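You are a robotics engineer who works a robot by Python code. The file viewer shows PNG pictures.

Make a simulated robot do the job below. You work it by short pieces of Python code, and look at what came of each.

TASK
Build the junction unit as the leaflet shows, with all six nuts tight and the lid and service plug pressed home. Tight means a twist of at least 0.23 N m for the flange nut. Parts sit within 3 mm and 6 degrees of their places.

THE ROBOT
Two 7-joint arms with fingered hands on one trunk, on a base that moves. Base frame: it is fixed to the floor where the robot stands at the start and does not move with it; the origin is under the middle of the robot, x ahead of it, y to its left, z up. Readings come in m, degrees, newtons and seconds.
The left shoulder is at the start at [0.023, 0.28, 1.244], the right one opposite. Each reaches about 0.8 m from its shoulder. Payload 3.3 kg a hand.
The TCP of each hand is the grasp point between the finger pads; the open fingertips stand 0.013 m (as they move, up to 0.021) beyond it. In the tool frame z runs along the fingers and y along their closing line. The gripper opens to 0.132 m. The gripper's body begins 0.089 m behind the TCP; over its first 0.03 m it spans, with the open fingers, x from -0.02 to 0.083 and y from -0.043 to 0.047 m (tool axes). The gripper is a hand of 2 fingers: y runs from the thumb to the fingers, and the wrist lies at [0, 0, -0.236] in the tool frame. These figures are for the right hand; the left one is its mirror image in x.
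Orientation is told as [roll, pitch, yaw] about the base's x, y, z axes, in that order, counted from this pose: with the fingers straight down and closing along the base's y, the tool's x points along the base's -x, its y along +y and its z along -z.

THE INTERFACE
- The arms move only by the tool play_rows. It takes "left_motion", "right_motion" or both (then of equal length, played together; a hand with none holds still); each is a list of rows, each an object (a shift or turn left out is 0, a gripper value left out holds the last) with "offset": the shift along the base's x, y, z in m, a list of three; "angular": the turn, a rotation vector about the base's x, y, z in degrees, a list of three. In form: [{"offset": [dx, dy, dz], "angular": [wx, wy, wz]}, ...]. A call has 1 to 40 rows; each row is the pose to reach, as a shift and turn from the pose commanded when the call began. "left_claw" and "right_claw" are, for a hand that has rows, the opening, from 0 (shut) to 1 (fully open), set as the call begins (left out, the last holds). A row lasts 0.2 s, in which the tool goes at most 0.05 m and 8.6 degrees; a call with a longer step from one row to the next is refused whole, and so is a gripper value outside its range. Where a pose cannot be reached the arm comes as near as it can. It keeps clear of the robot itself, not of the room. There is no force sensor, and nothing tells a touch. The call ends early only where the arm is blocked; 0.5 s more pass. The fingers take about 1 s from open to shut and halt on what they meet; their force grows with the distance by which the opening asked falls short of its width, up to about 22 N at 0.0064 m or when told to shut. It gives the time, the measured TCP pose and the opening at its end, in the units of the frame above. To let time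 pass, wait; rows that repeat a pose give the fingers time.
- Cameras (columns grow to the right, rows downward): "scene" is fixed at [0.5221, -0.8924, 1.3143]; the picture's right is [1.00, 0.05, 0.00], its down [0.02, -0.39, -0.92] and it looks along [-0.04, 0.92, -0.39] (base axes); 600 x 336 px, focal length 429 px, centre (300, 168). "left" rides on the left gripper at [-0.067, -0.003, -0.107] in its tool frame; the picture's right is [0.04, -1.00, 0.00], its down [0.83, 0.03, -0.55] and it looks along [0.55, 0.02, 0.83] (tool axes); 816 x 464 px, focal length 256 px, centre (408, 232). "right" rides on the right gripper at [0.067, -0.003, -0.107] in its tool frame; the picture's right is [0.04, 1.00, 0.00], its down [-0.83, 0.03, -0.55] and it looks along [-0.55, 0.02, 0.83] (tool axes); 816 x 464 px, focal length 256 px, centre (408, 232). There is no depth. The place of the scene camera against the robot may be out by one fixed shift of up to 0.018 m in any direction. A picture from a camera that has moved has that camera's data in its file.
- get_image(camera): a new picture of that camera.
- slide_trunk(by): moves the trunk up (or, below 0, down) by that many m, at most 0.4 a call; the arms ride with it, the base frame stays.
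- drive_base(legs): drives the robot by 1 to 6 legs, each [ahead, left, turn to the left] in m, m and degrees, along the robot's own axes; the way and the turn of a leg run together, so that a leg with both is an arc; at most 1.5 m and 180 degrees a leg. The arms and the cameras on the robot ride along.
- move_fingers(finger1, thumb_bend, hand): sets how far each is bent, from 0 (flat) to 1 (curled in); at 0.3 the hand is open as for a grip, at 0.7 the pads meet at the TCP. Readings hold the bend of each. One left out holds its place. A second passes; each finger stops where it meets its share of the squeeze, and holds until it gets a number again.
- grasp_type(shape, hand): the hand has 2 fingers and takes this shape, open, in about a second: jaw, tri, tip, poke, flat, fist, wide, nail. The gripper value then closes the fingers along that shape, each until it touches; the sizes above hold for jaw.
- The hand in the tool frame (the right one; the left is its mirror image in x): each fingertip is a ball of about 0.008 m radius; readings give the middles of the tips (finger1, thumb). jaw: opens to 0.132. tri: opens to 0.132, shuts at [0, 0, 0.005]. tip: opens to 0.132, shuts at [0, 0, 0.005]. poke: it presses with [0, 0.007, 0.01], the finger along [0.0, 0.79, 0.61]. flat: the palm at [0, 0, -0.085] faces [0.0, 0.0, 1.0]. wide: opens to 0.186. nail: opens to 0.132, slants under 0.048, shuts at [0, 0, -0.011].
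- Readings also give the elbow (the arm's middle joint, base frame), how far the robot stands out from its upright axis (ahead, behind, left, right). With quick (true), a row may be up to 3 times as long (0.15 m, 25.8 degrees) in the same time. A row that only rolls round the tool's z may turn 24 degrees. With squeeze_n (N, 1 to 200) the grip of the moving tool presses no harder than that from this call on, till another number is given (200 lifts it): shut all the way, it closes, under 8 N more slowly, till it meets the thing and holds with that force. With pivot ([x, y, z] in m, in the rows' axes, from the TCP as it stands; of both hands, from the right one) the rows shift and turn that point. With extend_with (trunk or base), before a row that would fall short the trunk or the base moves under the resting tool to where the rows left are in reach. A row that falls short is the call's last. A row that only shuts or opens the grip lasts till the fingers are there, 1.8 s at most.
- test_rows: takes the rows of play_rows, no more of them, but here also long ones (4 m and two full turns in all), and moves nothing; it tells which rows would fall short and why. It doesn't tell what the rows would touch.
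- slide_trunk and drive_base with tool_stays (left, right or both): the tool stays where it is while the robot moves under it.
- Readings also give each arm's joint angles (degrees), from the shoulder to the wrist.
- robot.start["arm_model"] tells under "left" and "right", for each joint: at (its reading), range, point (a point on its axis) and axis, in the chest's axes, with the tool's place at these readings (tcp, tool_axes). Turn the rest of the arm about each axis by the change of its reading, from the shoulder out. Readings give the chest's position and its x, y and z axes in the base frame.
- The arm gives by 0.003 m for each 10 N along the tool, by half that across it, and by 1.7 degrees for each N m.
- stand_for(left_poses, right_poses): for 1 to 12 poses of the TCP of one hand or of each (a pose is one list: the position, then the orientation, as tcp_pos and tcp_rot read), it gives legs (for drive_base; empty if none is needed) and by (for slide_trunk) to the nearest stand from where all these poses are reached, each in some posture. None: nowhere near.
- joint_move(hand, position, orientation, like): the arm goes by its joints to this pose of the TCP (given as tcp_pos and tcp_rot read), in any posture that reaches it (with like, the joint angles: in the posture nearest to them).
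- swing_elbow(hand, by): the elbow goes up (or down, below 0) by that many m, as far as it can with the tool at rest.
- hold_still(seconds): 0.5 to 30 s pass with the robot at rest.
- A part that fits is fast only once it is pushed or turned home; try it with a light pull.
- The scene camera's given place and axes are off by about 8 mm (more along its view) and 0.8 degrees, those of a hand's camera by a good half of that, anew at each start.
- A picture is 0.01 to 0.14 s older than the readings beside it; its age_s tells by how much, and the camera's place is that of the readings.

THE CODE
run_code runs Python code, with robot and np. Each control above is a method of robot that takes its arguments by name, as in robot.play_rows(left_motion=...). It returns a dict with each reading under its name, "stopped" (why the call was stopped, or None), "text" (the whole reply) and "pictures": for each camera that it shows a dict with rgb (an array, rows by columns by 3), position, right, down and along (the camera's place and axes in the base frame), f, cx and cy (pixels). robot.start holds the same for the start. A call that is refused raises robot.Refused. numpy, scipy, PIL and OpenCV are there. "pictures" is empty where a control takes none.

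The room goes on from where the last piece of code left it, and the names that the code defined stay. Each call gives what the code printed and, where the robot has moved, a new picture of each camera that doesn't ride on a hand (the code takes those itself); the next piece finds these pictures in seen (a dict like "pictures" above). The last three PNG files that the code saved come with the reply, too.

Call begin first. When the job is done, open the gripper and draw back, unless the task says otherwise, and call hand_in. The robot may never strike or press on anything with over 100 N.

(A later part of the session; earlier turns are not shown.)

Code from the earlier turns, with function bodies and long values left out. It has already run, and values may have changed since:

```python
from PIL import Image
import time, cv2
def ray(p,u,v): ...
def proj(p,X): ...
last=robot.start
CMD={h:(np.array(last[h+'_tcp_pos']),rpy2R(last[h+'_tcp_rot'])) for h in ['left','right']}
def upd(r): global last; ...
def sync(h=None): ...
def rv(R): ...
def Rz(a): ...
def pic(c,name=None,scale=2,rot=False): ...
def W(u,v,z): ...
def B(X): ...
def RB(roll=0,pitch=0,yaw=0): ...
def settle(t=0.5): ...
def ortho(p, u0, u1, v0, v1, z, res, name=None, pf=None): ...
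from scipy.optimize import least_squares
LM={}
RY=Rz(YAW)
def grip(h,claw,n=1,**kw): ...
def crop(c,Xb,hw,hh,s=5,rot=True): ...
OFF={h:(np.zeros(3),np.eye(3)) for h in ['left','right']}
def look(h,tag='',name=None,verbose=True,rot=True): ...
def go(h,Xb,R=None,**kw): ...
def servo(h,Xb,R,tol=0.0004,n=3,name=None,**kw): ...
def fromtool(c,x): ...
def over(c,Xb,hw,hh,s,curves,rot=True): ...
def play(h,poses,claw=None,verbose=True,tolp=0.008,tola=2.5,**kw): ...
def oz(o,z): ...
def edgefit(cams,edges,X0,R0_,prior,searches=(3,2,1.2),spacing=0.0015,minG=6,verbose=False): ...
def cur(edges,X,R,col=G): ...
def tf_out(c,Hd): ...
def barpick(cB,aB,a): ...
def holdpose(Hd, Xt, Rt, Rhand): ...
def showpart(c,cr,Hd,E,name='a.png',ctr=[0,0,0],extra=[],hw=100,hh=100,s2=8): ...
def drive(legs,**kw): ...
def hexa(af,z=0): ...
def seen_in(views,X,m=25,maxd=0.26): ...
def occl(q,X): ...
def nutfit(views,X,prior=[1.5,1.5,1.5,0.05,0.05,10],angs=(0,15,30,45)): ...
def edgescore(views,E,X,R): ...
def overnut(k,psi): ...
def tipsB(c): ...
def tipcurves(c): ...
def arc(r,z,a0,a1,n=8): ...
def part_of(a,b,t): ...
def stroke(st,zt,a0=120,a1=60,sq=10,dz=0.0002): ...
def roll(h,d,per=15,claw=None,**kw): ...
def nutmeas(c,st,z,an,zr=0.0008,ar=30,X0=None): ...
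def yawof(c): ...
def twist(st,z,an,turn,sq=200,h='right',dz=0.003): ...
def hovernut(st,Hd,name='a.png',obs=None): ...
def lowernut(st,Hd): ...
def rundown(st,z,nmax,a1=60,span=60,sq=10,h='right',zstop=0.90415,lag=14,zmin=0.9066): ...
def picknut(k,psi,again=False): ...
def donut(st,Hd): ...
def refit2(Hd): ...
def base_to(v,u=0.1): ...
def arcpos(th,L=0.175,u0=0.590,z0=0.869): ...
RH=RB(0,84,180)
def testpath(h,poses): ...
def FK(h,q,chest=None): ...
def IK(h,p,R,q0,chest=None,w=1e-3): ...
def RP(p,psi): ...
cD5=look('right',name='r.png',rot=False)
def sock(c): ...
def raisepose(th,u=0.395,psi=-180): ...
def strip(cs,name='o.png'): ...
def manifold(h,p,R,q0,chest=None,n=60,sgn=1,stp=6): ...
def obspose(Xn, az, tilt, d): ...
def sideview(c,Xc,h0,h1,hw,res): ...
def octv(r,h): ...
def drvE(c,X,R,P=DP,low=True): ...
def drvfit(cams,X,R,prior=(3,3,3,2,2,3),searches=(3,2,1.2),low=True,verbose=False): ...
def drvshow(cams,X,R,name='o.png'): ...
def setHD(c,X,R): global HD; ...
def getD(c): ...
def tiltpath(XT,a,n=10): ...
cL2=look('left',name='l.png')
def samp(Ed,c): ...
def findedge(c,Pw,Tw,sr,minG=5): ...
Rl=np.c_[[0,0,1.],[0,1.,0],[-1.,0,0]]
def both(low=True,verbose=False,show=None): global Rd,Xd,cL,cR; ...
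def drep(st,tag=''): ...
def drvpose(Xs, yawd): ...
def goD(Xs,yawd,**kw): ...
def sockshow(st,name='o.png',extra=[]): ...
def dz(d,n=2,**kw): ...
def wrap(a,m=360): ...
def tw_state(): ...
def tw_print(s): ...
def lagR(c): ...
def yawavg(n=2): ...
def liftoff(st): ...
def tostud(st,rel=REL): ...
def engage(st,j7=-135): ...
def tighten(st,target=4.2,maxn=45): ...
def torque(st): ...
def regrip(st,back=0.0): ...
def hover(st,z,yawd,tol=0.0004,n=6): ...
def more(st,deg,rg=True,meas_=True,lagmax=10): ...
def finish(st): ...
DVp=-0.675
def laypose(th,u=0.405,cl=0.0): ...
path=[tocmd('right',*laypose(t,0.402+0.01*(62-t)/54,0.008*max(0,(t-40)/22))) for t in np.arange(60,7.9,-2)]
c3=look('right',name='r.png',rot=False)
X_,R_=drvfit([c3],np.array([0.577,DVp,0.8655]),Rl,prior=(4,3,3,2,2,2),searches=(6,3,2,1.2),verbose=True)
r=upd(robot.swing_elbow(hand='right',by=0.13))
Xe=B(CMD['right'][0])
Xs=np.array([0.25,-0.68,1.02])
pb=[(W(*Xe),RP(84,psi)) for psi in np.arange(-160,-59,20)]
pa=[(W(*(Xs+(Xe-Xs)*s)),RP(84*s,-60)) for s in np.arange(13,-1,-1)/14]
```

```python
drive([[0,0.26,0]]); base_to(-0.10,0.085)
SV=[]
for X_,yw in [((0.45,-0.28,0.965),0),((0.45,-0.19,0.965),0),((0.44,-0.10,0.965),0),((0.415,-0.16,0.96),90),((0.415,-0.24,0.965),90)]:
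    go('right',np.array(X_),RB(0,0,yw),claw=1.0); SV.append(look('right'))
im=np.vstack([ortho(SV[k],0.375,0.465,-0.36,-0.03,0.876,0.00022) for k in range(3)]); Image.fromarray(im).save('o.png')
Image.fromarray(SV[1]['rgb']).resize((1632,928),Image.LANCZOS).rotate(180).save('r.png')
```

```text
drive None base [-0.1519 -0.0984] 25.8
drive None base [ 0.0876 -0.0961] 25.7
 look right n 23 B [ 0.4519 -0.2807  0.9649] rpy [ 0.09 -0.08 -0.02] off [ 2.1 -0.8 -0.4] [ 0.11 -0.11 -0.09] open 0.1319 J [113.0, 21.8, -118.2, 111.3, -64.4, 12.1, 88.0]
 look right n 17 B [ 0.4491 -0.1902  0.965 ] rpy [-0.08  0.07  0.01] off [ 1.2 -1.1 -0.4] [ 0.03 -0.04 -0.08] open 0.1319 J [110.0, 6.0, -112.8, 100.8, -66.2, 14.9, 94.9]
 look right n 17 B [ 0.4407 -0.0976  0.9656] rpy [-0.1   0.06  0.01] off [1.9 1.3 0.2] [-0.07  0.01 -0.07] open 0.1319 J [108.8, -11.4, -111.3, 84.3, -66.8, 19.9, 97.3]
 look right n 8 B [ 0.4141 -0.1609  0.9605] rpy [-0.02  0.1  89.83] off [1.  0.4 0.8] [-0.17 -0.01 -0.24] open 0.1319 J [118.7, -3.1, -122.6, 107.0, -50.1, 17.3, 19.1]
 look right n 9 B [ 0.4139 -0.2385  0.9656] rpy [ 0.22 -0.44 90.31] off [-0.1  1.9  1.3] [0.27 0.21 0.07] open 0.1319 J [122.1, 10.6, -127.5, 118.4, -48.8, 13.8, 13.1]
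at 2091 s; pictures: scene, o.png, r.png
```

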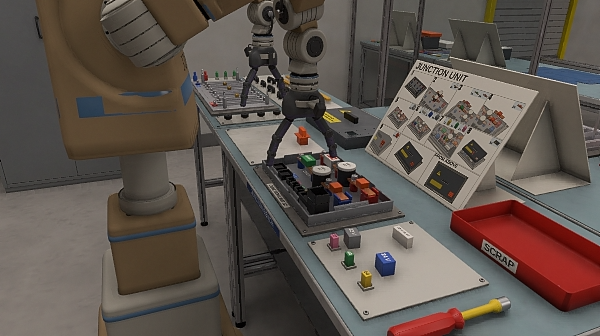

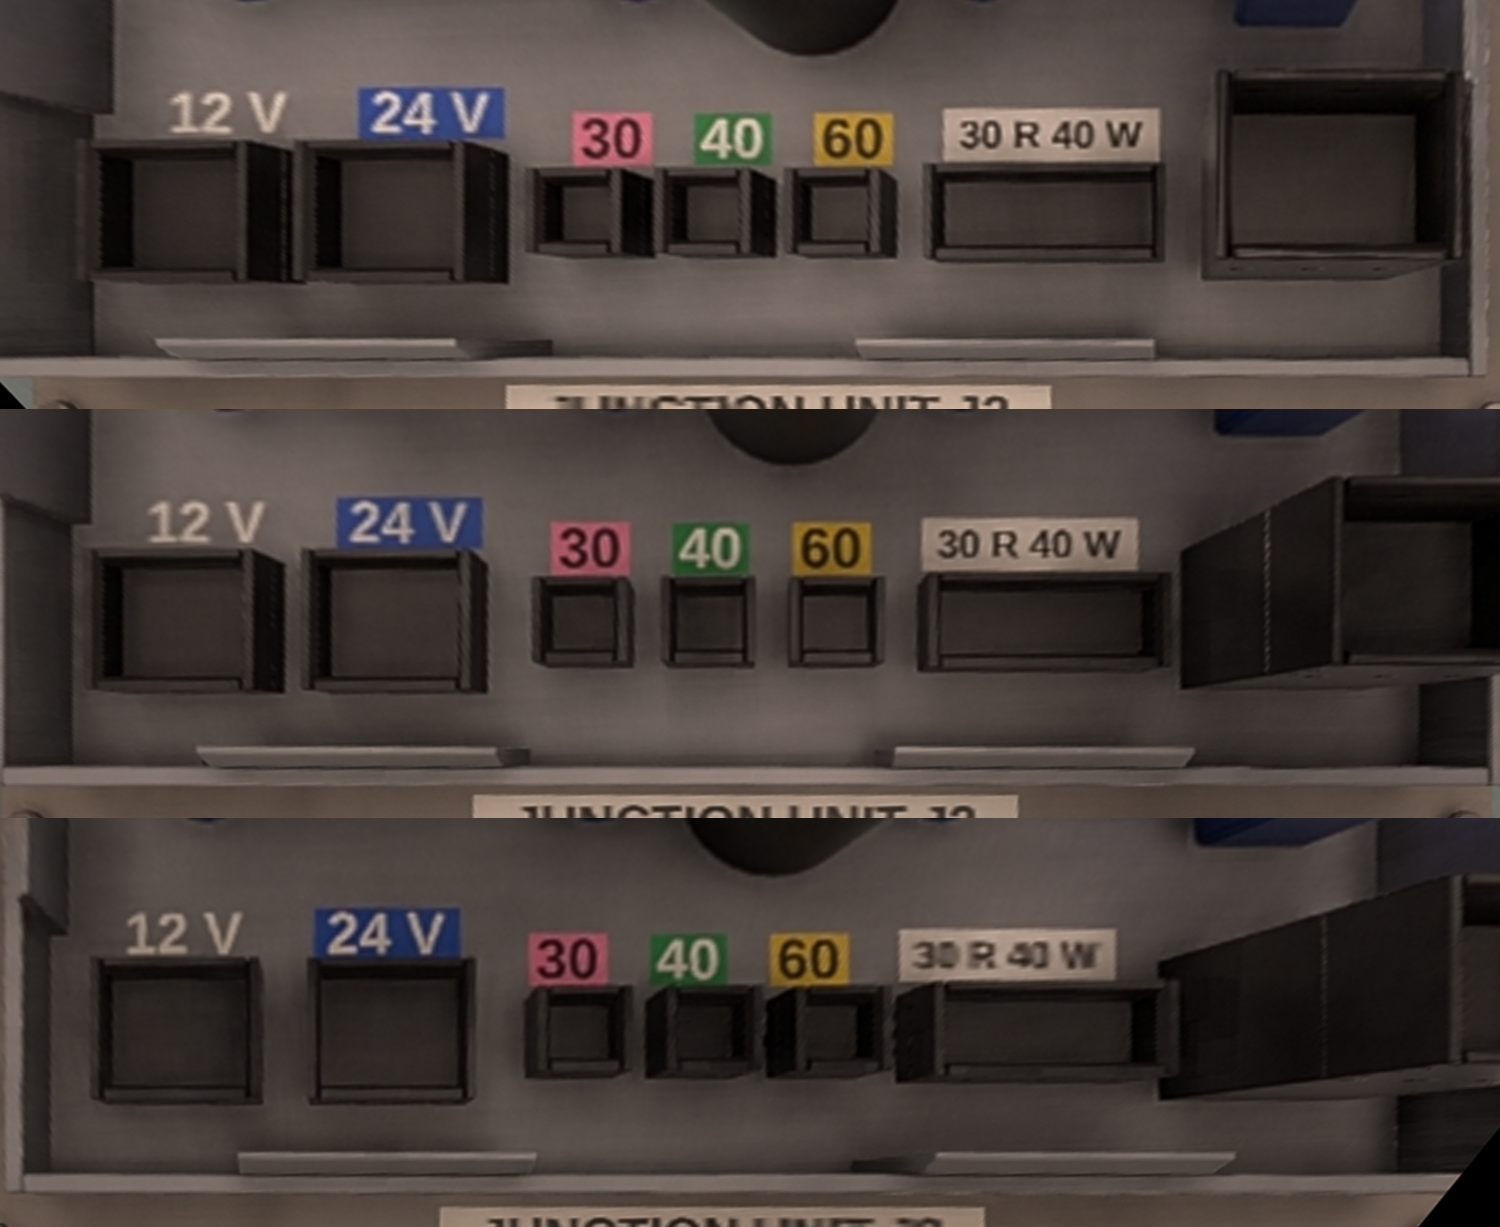

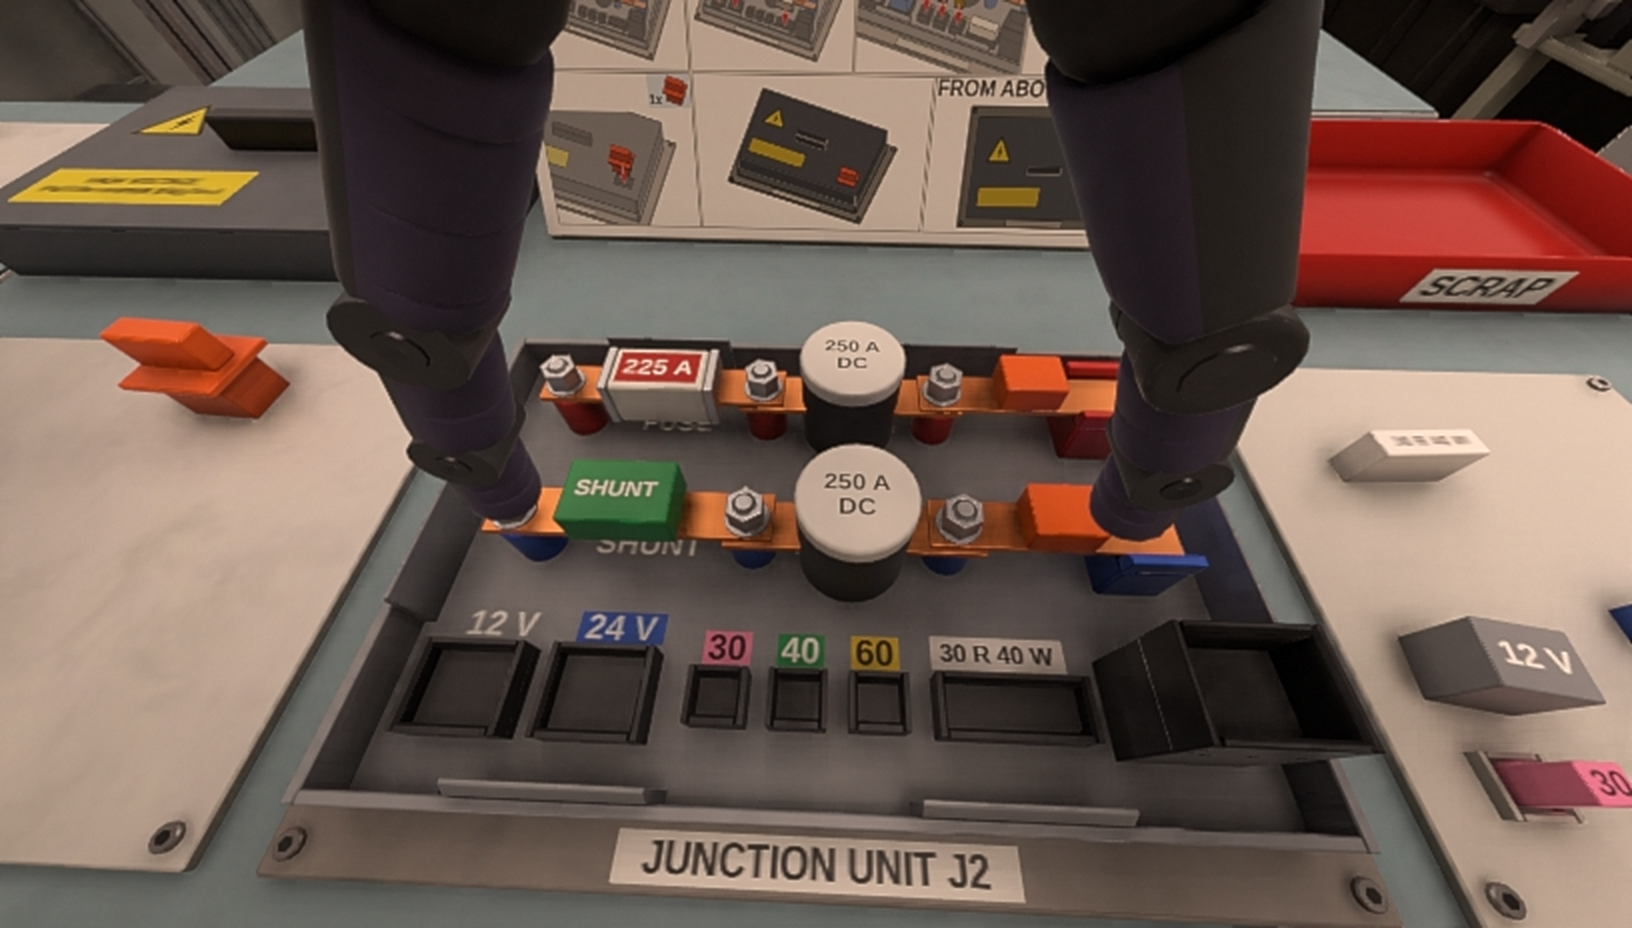

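```python
def gam(im,g=0.55,lo=10,hi=150): return (np.clip((im.astype(np.float32)-lo)/(hi-lo),0,1)**g*255).astype(np.uint8)
def grid(im,u0,u1,v0,v1,res,st=0.01):
    im=im.copy()
    for v in np.arange(np.ceil(v0/st),np.floor(v1/st)+1)*st:
        x=int(round((v1-v)/res)); cv2.line(im,(x,0),(x,10),(0,255,0),1); cv2.putText(im,'%d'%round(v*1000),(x-14,22),0,0.35,(0,255,0),1)
    for u in np.arange(np.ceil(u0/st),np.floor(u1/st)+1)*st:
        y=int(round((u1-u)/res)); cv2.line(im,(0,y),(10,y),(0,255,0),1); cv2.putText(im,'%d'%round(u*1000),(12,y+4),0,0.35,(0,255,0),1)
    return im
a=(0.396,0.442,-0.295,-0.14); 
Image.fromarray(np.vstack([grid(gam(ortho(SV[k],*a,0.876,0.0001)),*a,0.0001) for k in (0,1,4)])).save('o.png')
a=(0.396,0.442,-0.2,-0.045); 
Image.fromarray(np.vstack([grid(gam(ortho(SV[k],*a,0.876,0.0001)),*a,0.0001) for k in (2,1,3)])).save('o2.png')
Image.fromarray(gam(crop(cL2,np.array([0.419,-0.13,0.876]),70,90,6),0.6,10,200)).save('o3.png')
```

```text
at 2091 s; pictures: o.png, o2.png, o3.png
```

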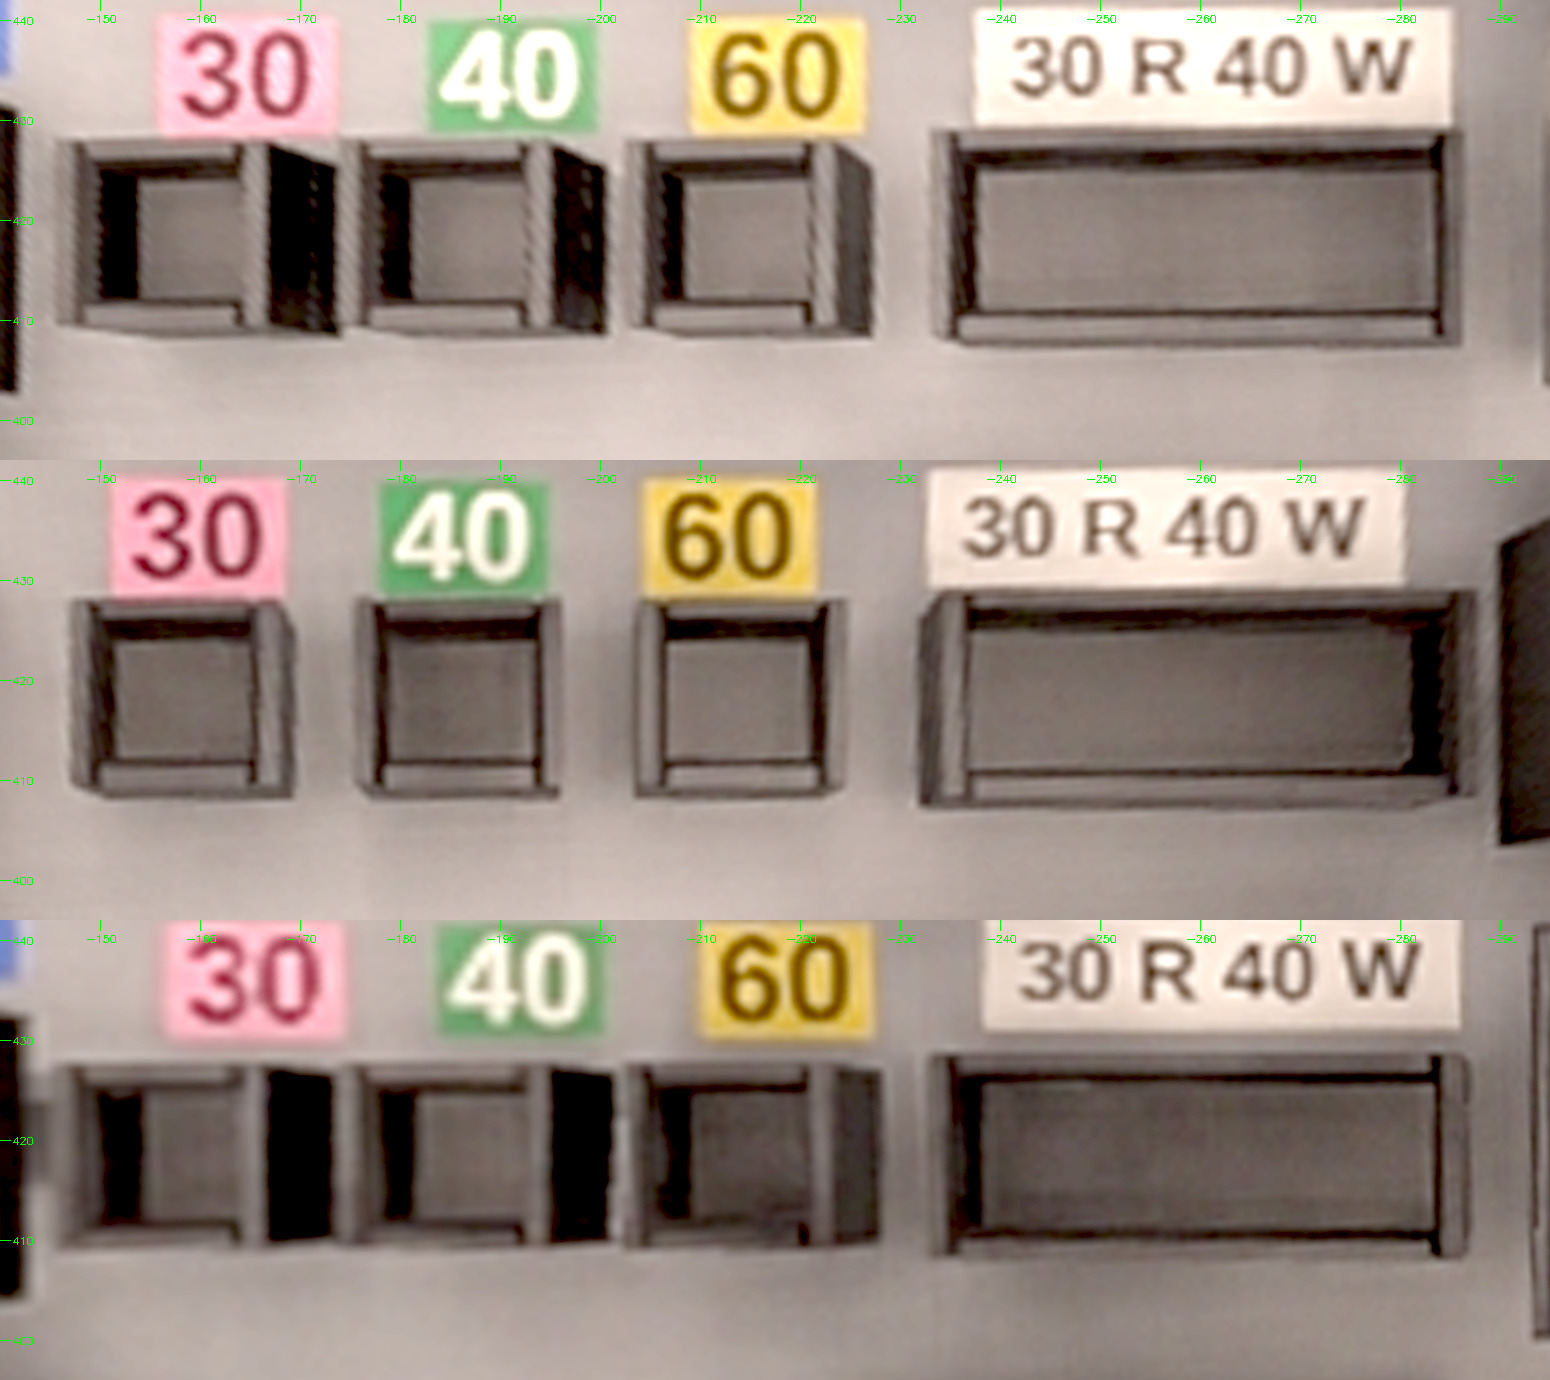

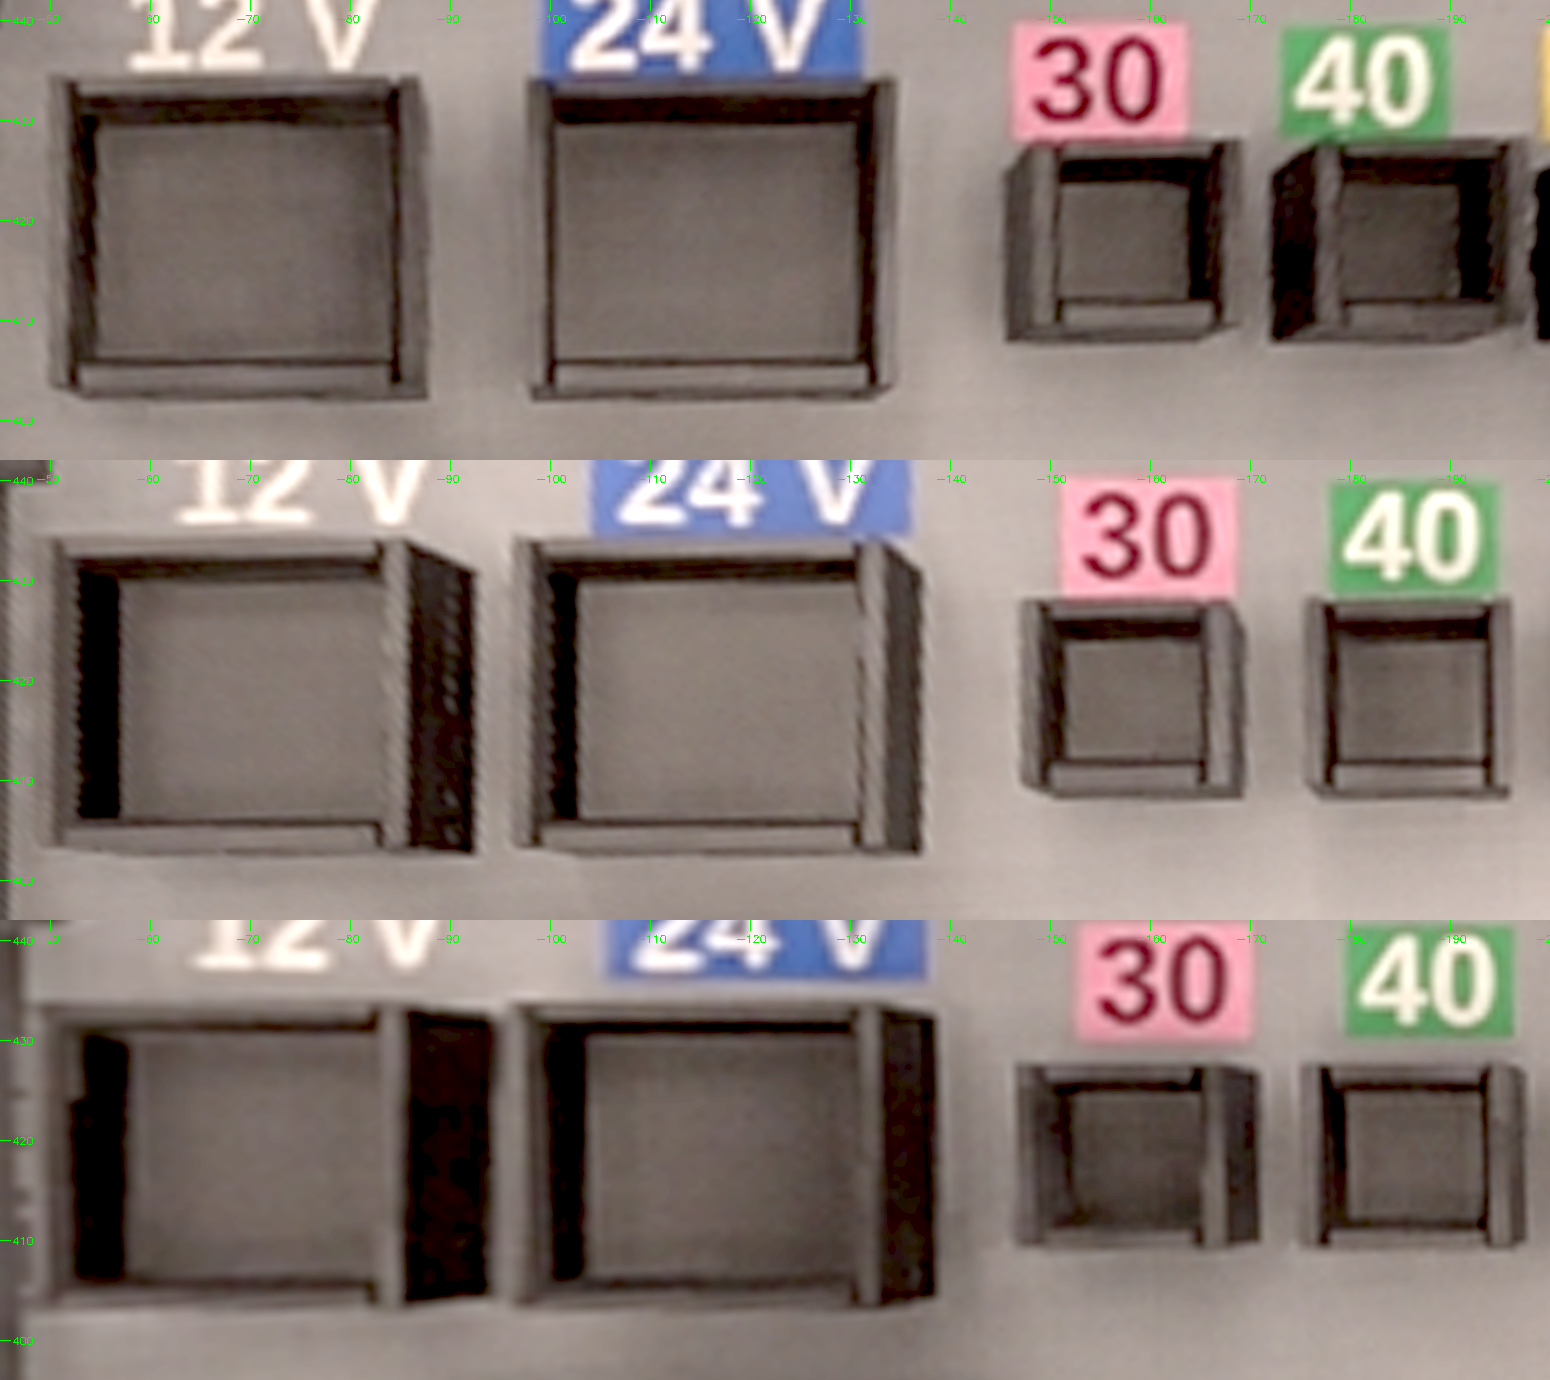

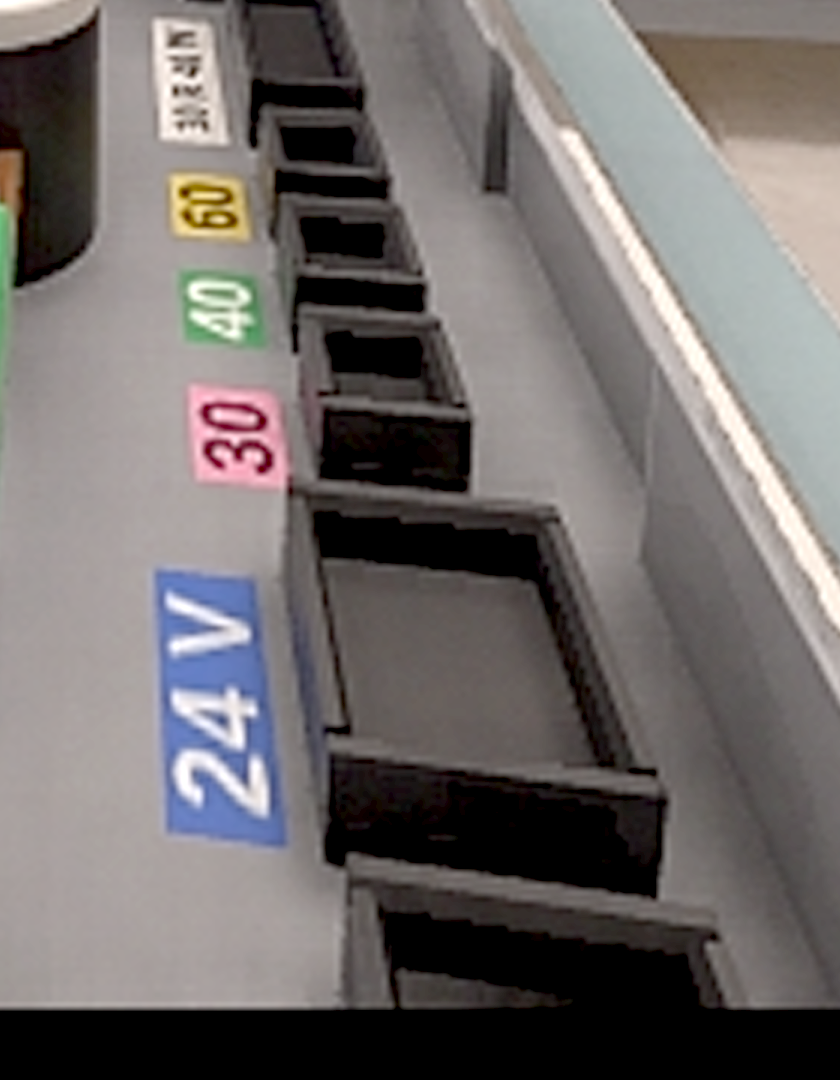

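```python
def toolpt(c,px,x):
    t,R=c['true']; o,d=ray(c,*px); o=R.T@(o-t); d=R.T@d; return np.round((o+d*(x-o[0])/d[0])*1000,1)
for px,x in [((672,440),0.009),((997,439),0.009),((492,527),0.012),((1133,545),0.012),((627,447),0.008),((714,447),0.008),((420,555),0.011),((567,530),0.011),((958,443),0.008),((1037,443),0.008),((1070,540),0.011),((1195,565),0.011)]:
    print(px,toolpt(cD5,(px[0]/2,px[1]/2),x))
PV=[]
for X_,yw in [((0.43,-0.42,0.96),90),((0.47,-0.44,0.95),0),((0.47,-0.53,0.95),0),((0.56,-0.47,0.95),0),((0.50,-0.43,0.95),90)]:
    go('right',np.array(X_),RB(0,0,yw),claw=1.0); PV.append(look('right'))
a=(0.385,0.475,-0.575,-0.41)
Image.fromarray(np.vstack([grid(ortho(PV[k],*a,0.884,0.00013),*a,0.00013) for k in (1,2)])).save('o.png')
a=(0.51,0.56,-0.51,-0.41)
Image.fromarray(np.vstack([grid(ortho(PV[k],*a,0.881,0.00013),*a,0.00013) for k in (1,3,4)])).save('o2.png')
```

```text
(672, 440) [  9.  -29.7 -16.4]
(997, 439) [  9.   35.2 -12.4]
(492, 527) [ 12.  -48.  -46.2]
(1133, 545) [ 12.   44.1 -46.7]
(627, 447) [  8.  -38.1 -17.8]
(714, 447) [  8.  -21.6 -16.9]
(420, 555) [ 11.  -55.4 -51. ]
(567, 530) [ 11.  -38.  -45.3]
(958, 443) [  8.   27.3 -12.7]
(1037, 443) [  8.   43.9 -11.8]
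(1070, 540) [ 11.   35.9 -44.8]
(1195, 565) [ 11.   52.  -49.5]
 look right n 13 B [ 0.4331 -0.4212  0.9577] rpy [ 0.03  0.02 89.79] off [ 3.   0.7 -0.9] [ 0.26  0.24 -0.14] open 0.1319 J [118.2, 46.9, -127.5, 119.0, -66.7, 8.1, -21.3]
 look right n 14 B [ 0.4682 -0.4398  0.951 ] rpy [-0.13 -0.24 -0.09] off [1.2 0.9 0.1] [ 0.12 -0.   -0.23] open 0.1319 J [111.0, 47.7, -120.7, 107.3, -71.3, 8.0, 58.2]
 look right n 10 B [ 0.4698 -0.5309  0.9481] rpy [-0.09 -0.21 -0.06] off [ 1.   0.1 -1.8] [ 0.04 -0.21 -0.29] open 0.1319 J [112.8, 58.0, -124.1, 97.6, -73.2, 9.0, 38.5]
 look right n 7 B [ 0.5602 -0.4698  0.9522] rpy [-0.04 -0.05  0.45] off [1.3 0.3 0.4] [-0.   -0.27  0.16] open 0.1319 J [107.1, 35.4, -124.5, 72.3, -70.0, 19.9, 36.8]
 look right n 12 B [ 0.5003 -0.43    0.9482] rpy [ 0.19  0.01 89.79] off [ 1.5  0.3 -1.4] [-0.01 -0.08 -0.05] open 0.1319 J [112.8, 40.0, -127.4, 97.8, -65.2, 13.5, -33.6]
at 2103 s; pictures: scene, o.png, o2.png
```

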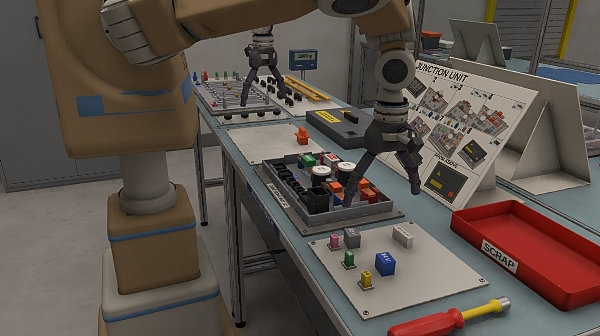

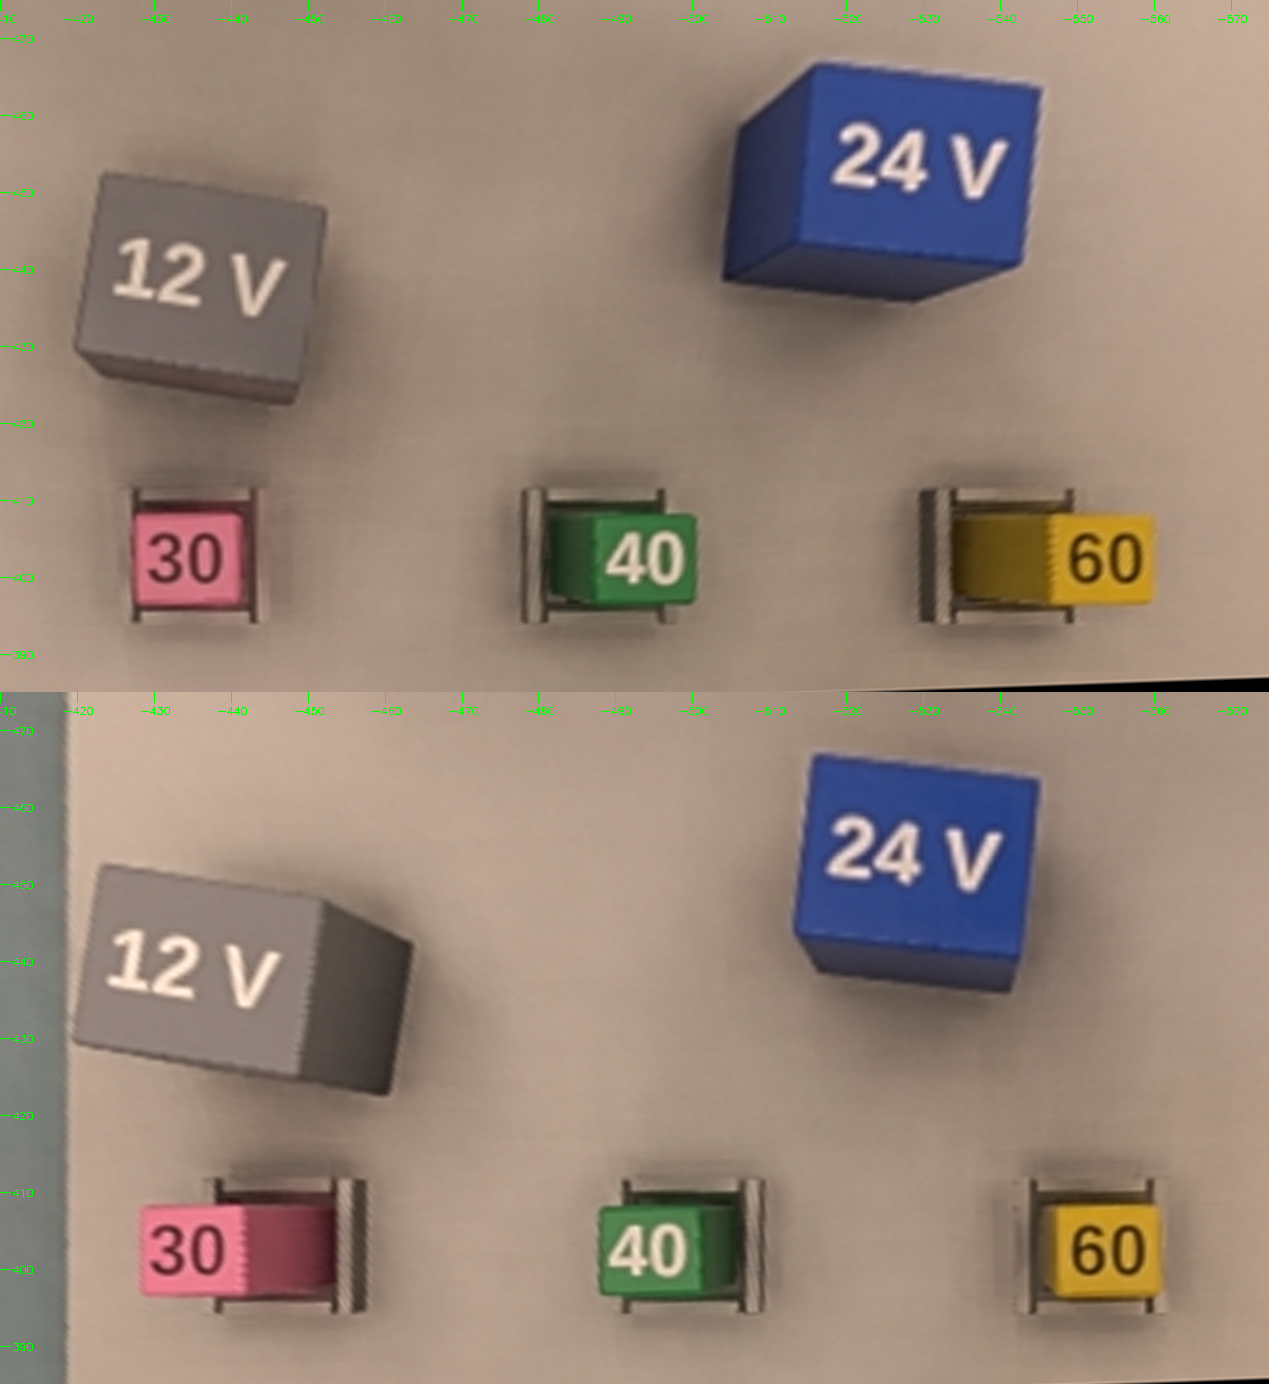

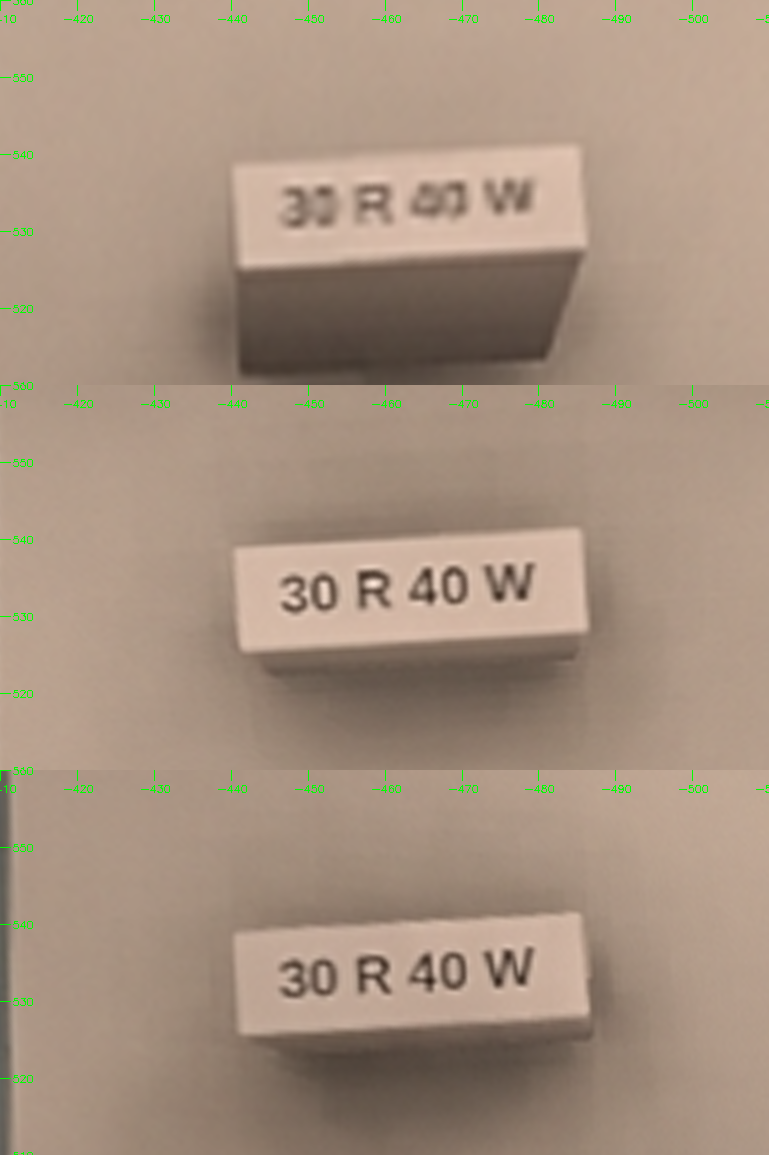

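```python
DIM={'R':(0.0133,0.0453,0.024),'12':(0.0233,0.0295,0.028),'24':(0.0233,0.0295,0.028),'30':(0.0115,0.0135,0.026),'40':(0.0115,0.0135,0.026),'60':(0.0115,0.0135,0.026)}
SOCK={'12':(0.4184,-0.069),'24':(0.4184,-0.116),'30':(0.4184,-0.158),'40':(0.4184,-0.186),'60':(0.4184,-0.214),'R':(0.4184,-0.260)}
def boxE(c,X,R,dim,hv=None,bottom=True):
    a,b,h=dim[0]/2,dim[1]/2,dim[2]; hv=h if hv is None else hv; d=R.T@(B(c['position'])-X)
    cs=[(a,b),(-a,b),(-a,-b),(a,-b)]; Ed=[np.array([(x,y,0) for x,y in cs+cs[:1]])]
    vis=[d[1]>b+0.01,d[0]<-a-0.01,d[1]<-b-0.01,d[0]>a+0.01]
    for k in range(4):
        if vis[k] or vis[k-1]: Ed.append(np.array([(*cs[k],-0.001),(*cs[k],-hv+0.001)]))
        if vis[k] and bottom and hv==h: Ed.append(np.array([(*cs[k],-h),(*cs[(k+1)%4],-h)]))
    return Ed
def boxfit(cams,X,R,dim,prior=(2,2,2,0.2,0.2,3),hv=None,searches=(3,2,1.2),verbose=False):
    return edgefit(cams,lambda k:boxE(cams[k],X,R,dim,hv),X,R,prior,searches=searches,spacing=0.001,minG=5,verbose=verbose)
def boxshow(c,X,R,dim,hv=None,hw=60,s=4,extra=[]): return over(c,X-[0,0,0.012],hw,hw,s,cur(boxE(c,X,R,dim,hv),X,R)+extra)
PP={'12':([0.4388,-0.436,0.885],-8.5),'24':([0.4538,-0.529,0.885],-6.3),'R':([0.5335,-0.463,0.881],3.0),'30':([0.4023,-0.434,0.883],0),'40':([0.4023,-0.494,0.883],0),'60':([0.4023,-0.554,0.883],0)}
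ims=[]
for k,(X_,an) in PP.items():
    cs=[PV[i] for i in {'R':(1,3,4),'12':(1,2,4),'24':(1,2,4)}.get(k,(1,2))]; hv=0.018 if k in('30','40','60') else None
    X_,R_=boxfit(cs,np.array(X_),Rz(an),DIM[k],hv=hv,verbose=True); PP[k]=(X_,rv(R_)[2]); print(k,X_,rv(R_))
    ims.append(np.vstack([boxshow(c_,X_,R_,DIM[k],hv,hw=42,s=3.2) for c_ in cs[:2]]))
Image.fromarray(np.hstack(ims)).save('o.png')
```

```text
edgefit dx [ 0.08 -0.09 -0.12 -0.05  1.   -0.67] n 582 / 598 med 0.23
12 [ 0.4389 -0.4361  0.8849] [-0.1255  0.9933 -9.1736]
 edgefit dx [-0.25 -0.26 -0.11  0.43  0.44  0.47] n 510 / 653 med 0.2
24 [ 0.4536 -0.5293  0.8849] [ 0.407   0.4604 -5.8321]
 edgefit dx [-0.04 -0.34 -0.53 -0.49 -2.56  0.13] n 563 / 615 med 0.26
R [ 0.5335 -0.4633  0.8805] [-0.5587 -2.5434  3.1301]
 edgefit dx [ 0.04 -0.5   0.29  0.02 -0.09  0.22] n 121 / 126 med 0.36
30 [ 0.4023 -0.4345  0.8833] [ 0.0245 -0.0948  0.2154]
 edgefit dx [ 0.16 -0.18  0.21  0.05  0.09  0.23] n 145 / 156 med 0.39
40 [ 0.4025 -0.4942  0.8832] [0.0499 0.0881 0.2336]
 edgefit dx [-0.03 -0.3  -0.43  0.04 -0.59 -0.91] n 154 / 156 med 0.3
60 [ 0.4023 -0.5543  0.8826] [ 0.041  -0.5885 -0.912 ]
at 2103 s; pictures: o.png
```

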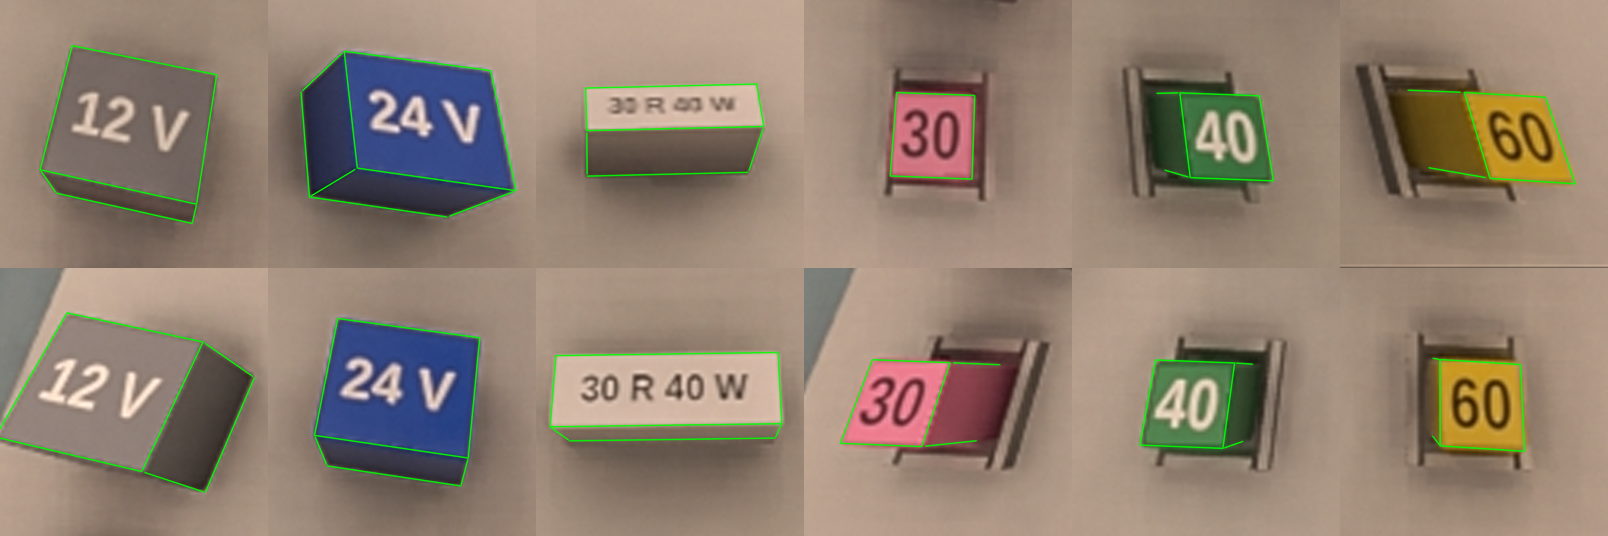

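```python
def fitdims(cs,X,an,dim):
    dim=np.array(dim); X=np.array(X)
    for it in range(3):
        R=Rz(an); data=[findedge(c,*(lambda PT:(X+PT[0]@R.T,PT[1]@R.T))(samp(boxE(c,X,R,dim),c)),2) for c in cs]
        def res(y):
            out=[y/2]
            for c,(m,nn,ok) in zip(cs,data):
                Pp,_=samp(boxE(c,X,R,dim),c); Pp=Pp*(dim+y[4:]/1000)/dim
                out.append(np.sum((proj(c,(X+y[:3]/1000+Pp@Rz(an+y[3]).T)@RY.T)-m)*nn,1)*ok/0.3)
            return np.concatenate(out)
        y=least_squares(res,np.zeros(7),loss='cauchy').x; X=X+y[:3]/1000; an+=y[3]; dim=dim+y[4:]/1000
    return X,an,dim
for k,ii in {'R':(0,1,2,3,4),'12':(1,2,4),'24':(0,1,2,4)}.items():
    X_,an,dim=fitdims([PV[i] for i in ii],*PP[k],DIM[k]); print(k,X_,round(an,2),dim*1000,X_[2]-dim[2]); PP[k]=(X_,an); DIM[k]=tuple(dim)
def pickpart(k,hy,depth=0.0045,sq=10,lm=None):
    global HP
    X,an=PP[k]; dim=DIM[k]; hv=0.018 if k in('30','40','60') else None
    w=dim[0] if hy%180==90 else dim[1]; R=RB(0,0,hy+an); zt=X[2]-depth+0.005
    p=B(CMD['right'][0]); go('right',np.array([p[0],p[1],max(p[2],0.95)]),claw=(w+0.011)/0.132)
    go('right',np.array([X[0],X[1],0.95]),R); look('right',verbose=False)
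    c=servo('right',np.array([X[0],X[1],zt+0.02]),R,n=2,tol=0.0007,step=0.015)
    X1,R1=boxfit([c],X,Rz(an),dim,(1,1,0.2,0.1,0.1,1),hv); print('part',np.round((X1-X)*1000,1),round(rv(R1)[2]-an,1))
    c=servo('right',np.array([X1[0],X1[1],zt]),R,n=3,tol=0.0006,step=0.005)
    LM.pop('p'+k,None)
    grip('right',0.0,squeeze_n=sq); c2=look('right')
    X2,R2=boxfit([c2],X1,R1,dim,(1,1,0.3,1,1,2),hv); print('closed',np.round((X2-X1)*1000,1),np.round(rv(R2),1))
    t,Rt=c2['true']; HP=(Rt.T@(W(*X2)-t),Rt.T@RY@R2)
    dz(0.016,4); c3=look('right'); X3,R3=refitP(c3,k)
    Image.fromarray(np.hstack([boxshow(c,X1,R1,dim,hv,hw=70,s=3.6),boxshow(c2,X2,R2,dim,hv,hw=70,s=3.6),boxshow(c3,X3,R3,dim,hw=70,s=3.6)])).save('o.png')
def getP(c):
    t,Rt=c['true']; return B(t+Rt@HP[0]),RY.T@Rt@HP[1]
def refitP(c,k,hv=None,prior=(0.6,0.6,0.3,1.5,1.5,1.5)):
    global HP
    X,R=boxfit([c],*getP(c),DIM[k],prior,hv); t,Rt=c['true']; HP=(Rt.T@(W(*X)-t),Rt.T@RY@R)
    print('   part',X,'rot',np.round(rv(R),1),'in tool',np.round(HP[0]*1000,1)); return X,R
print([k for k in LM if k.startswith('p')])
pickpart('R',90)
```

```text
R [ 0.5337 -0.4632  0.8802] 3.28 [13.387  45.6216 23.6274] 0.8565750184889075
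12 [ 0.4386 -0.4362  0.885 ] -9.77 [23.6313 29.4836 27.5283] 0.8574553231823273
24 [ 0.4533 -0.5291  0.8853] -5.36 [23.2263 29.3855 28.2334] 0.8570587684446317
['p12', 'p24', 'pR', 'p30', 'p40', 'p60']
 look right n 6 B [ 0.533  -0.4621  0.9012] rpy [ 0.1  -0.12 93.36] off [-0.3  1.4  0. ] [0.24 0.15 0.15] open 0.0242 J [101.1, 39.2, -123.5, 80.7, -64.4, 12.1, -50.6]
 look right n 6 B [ 0.534  -0.4634  0.9017] rpy [ 0.11 -0.13 93.38] off [0.1 1.2 1. ] [0.36 0.27 0.25] open 0.0242 J [101.1, 39.1, -123.6, 80.2, -64.4, 12.4, -51.0]
part [-0.1 -0.5  0.9] -0.0
 look right n 6 B [ 0.535  -0.4646  0.8795] rpy [-0.29  0.06 92.88] off [ 1.6  0.3 -0.2] [ 0.32 -0.02 -0.15] open 0.0242 J [97.8, 38.6, -123.8, 78.5, -61.8, 10.7, -51.0]
 look right n 6 B [ 0.5333 -0.4638  0.8816] rpy [-0.01  0.49 93.39] off [1.3 0.3 0.7] [-0.17 -0.06 -0.03] open 0.0242 J [98.2, 38.4, -123.9, 79.0, -62.4, 10.6, -50.9]
 look right n 6 B [ 0.5328 -0.4641  0.8803] rpy [ 0.29 -0.22 93.39] off [0.6 0.  0.3] [0.03 0.24 0.08] open 0.0242 J [98.0, 38.6, -123.8, 78.4, -62.1, 11.4, -51.7]
 look right n 7 B [ 0.5329 -0.4641  0.8803] rpy [ 0.28 -0.21 93.4 ] off [0.6 0.  0.2] [0.02 0.23 0.09] open 0.0083 J [98.0, 38.6, -123.8, 78.4, -62.1, 11.4, -51.7]
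closed [-0.9  0.2 -0.2] [ 0.6 -0.6  3.3]
 look right n 6 B [ 0.5336 -0.4642  0.8956] rpy [ 0.28 -0.21 93.4 ] off [ 1.3 -0.2 -0.4] [0.02 0.23 0.09] open 0.0083 J [100.0, 39.0, -123.4, 79.4, -64.0, 12.2, -51.5]
   part [ 0.5336 -0.4639  0.8964] rot [ 0.5 -0.4  2.7] in tool [-0.3 -0.  -0.9]
at 2116 s; pictures: scene, o.png
```

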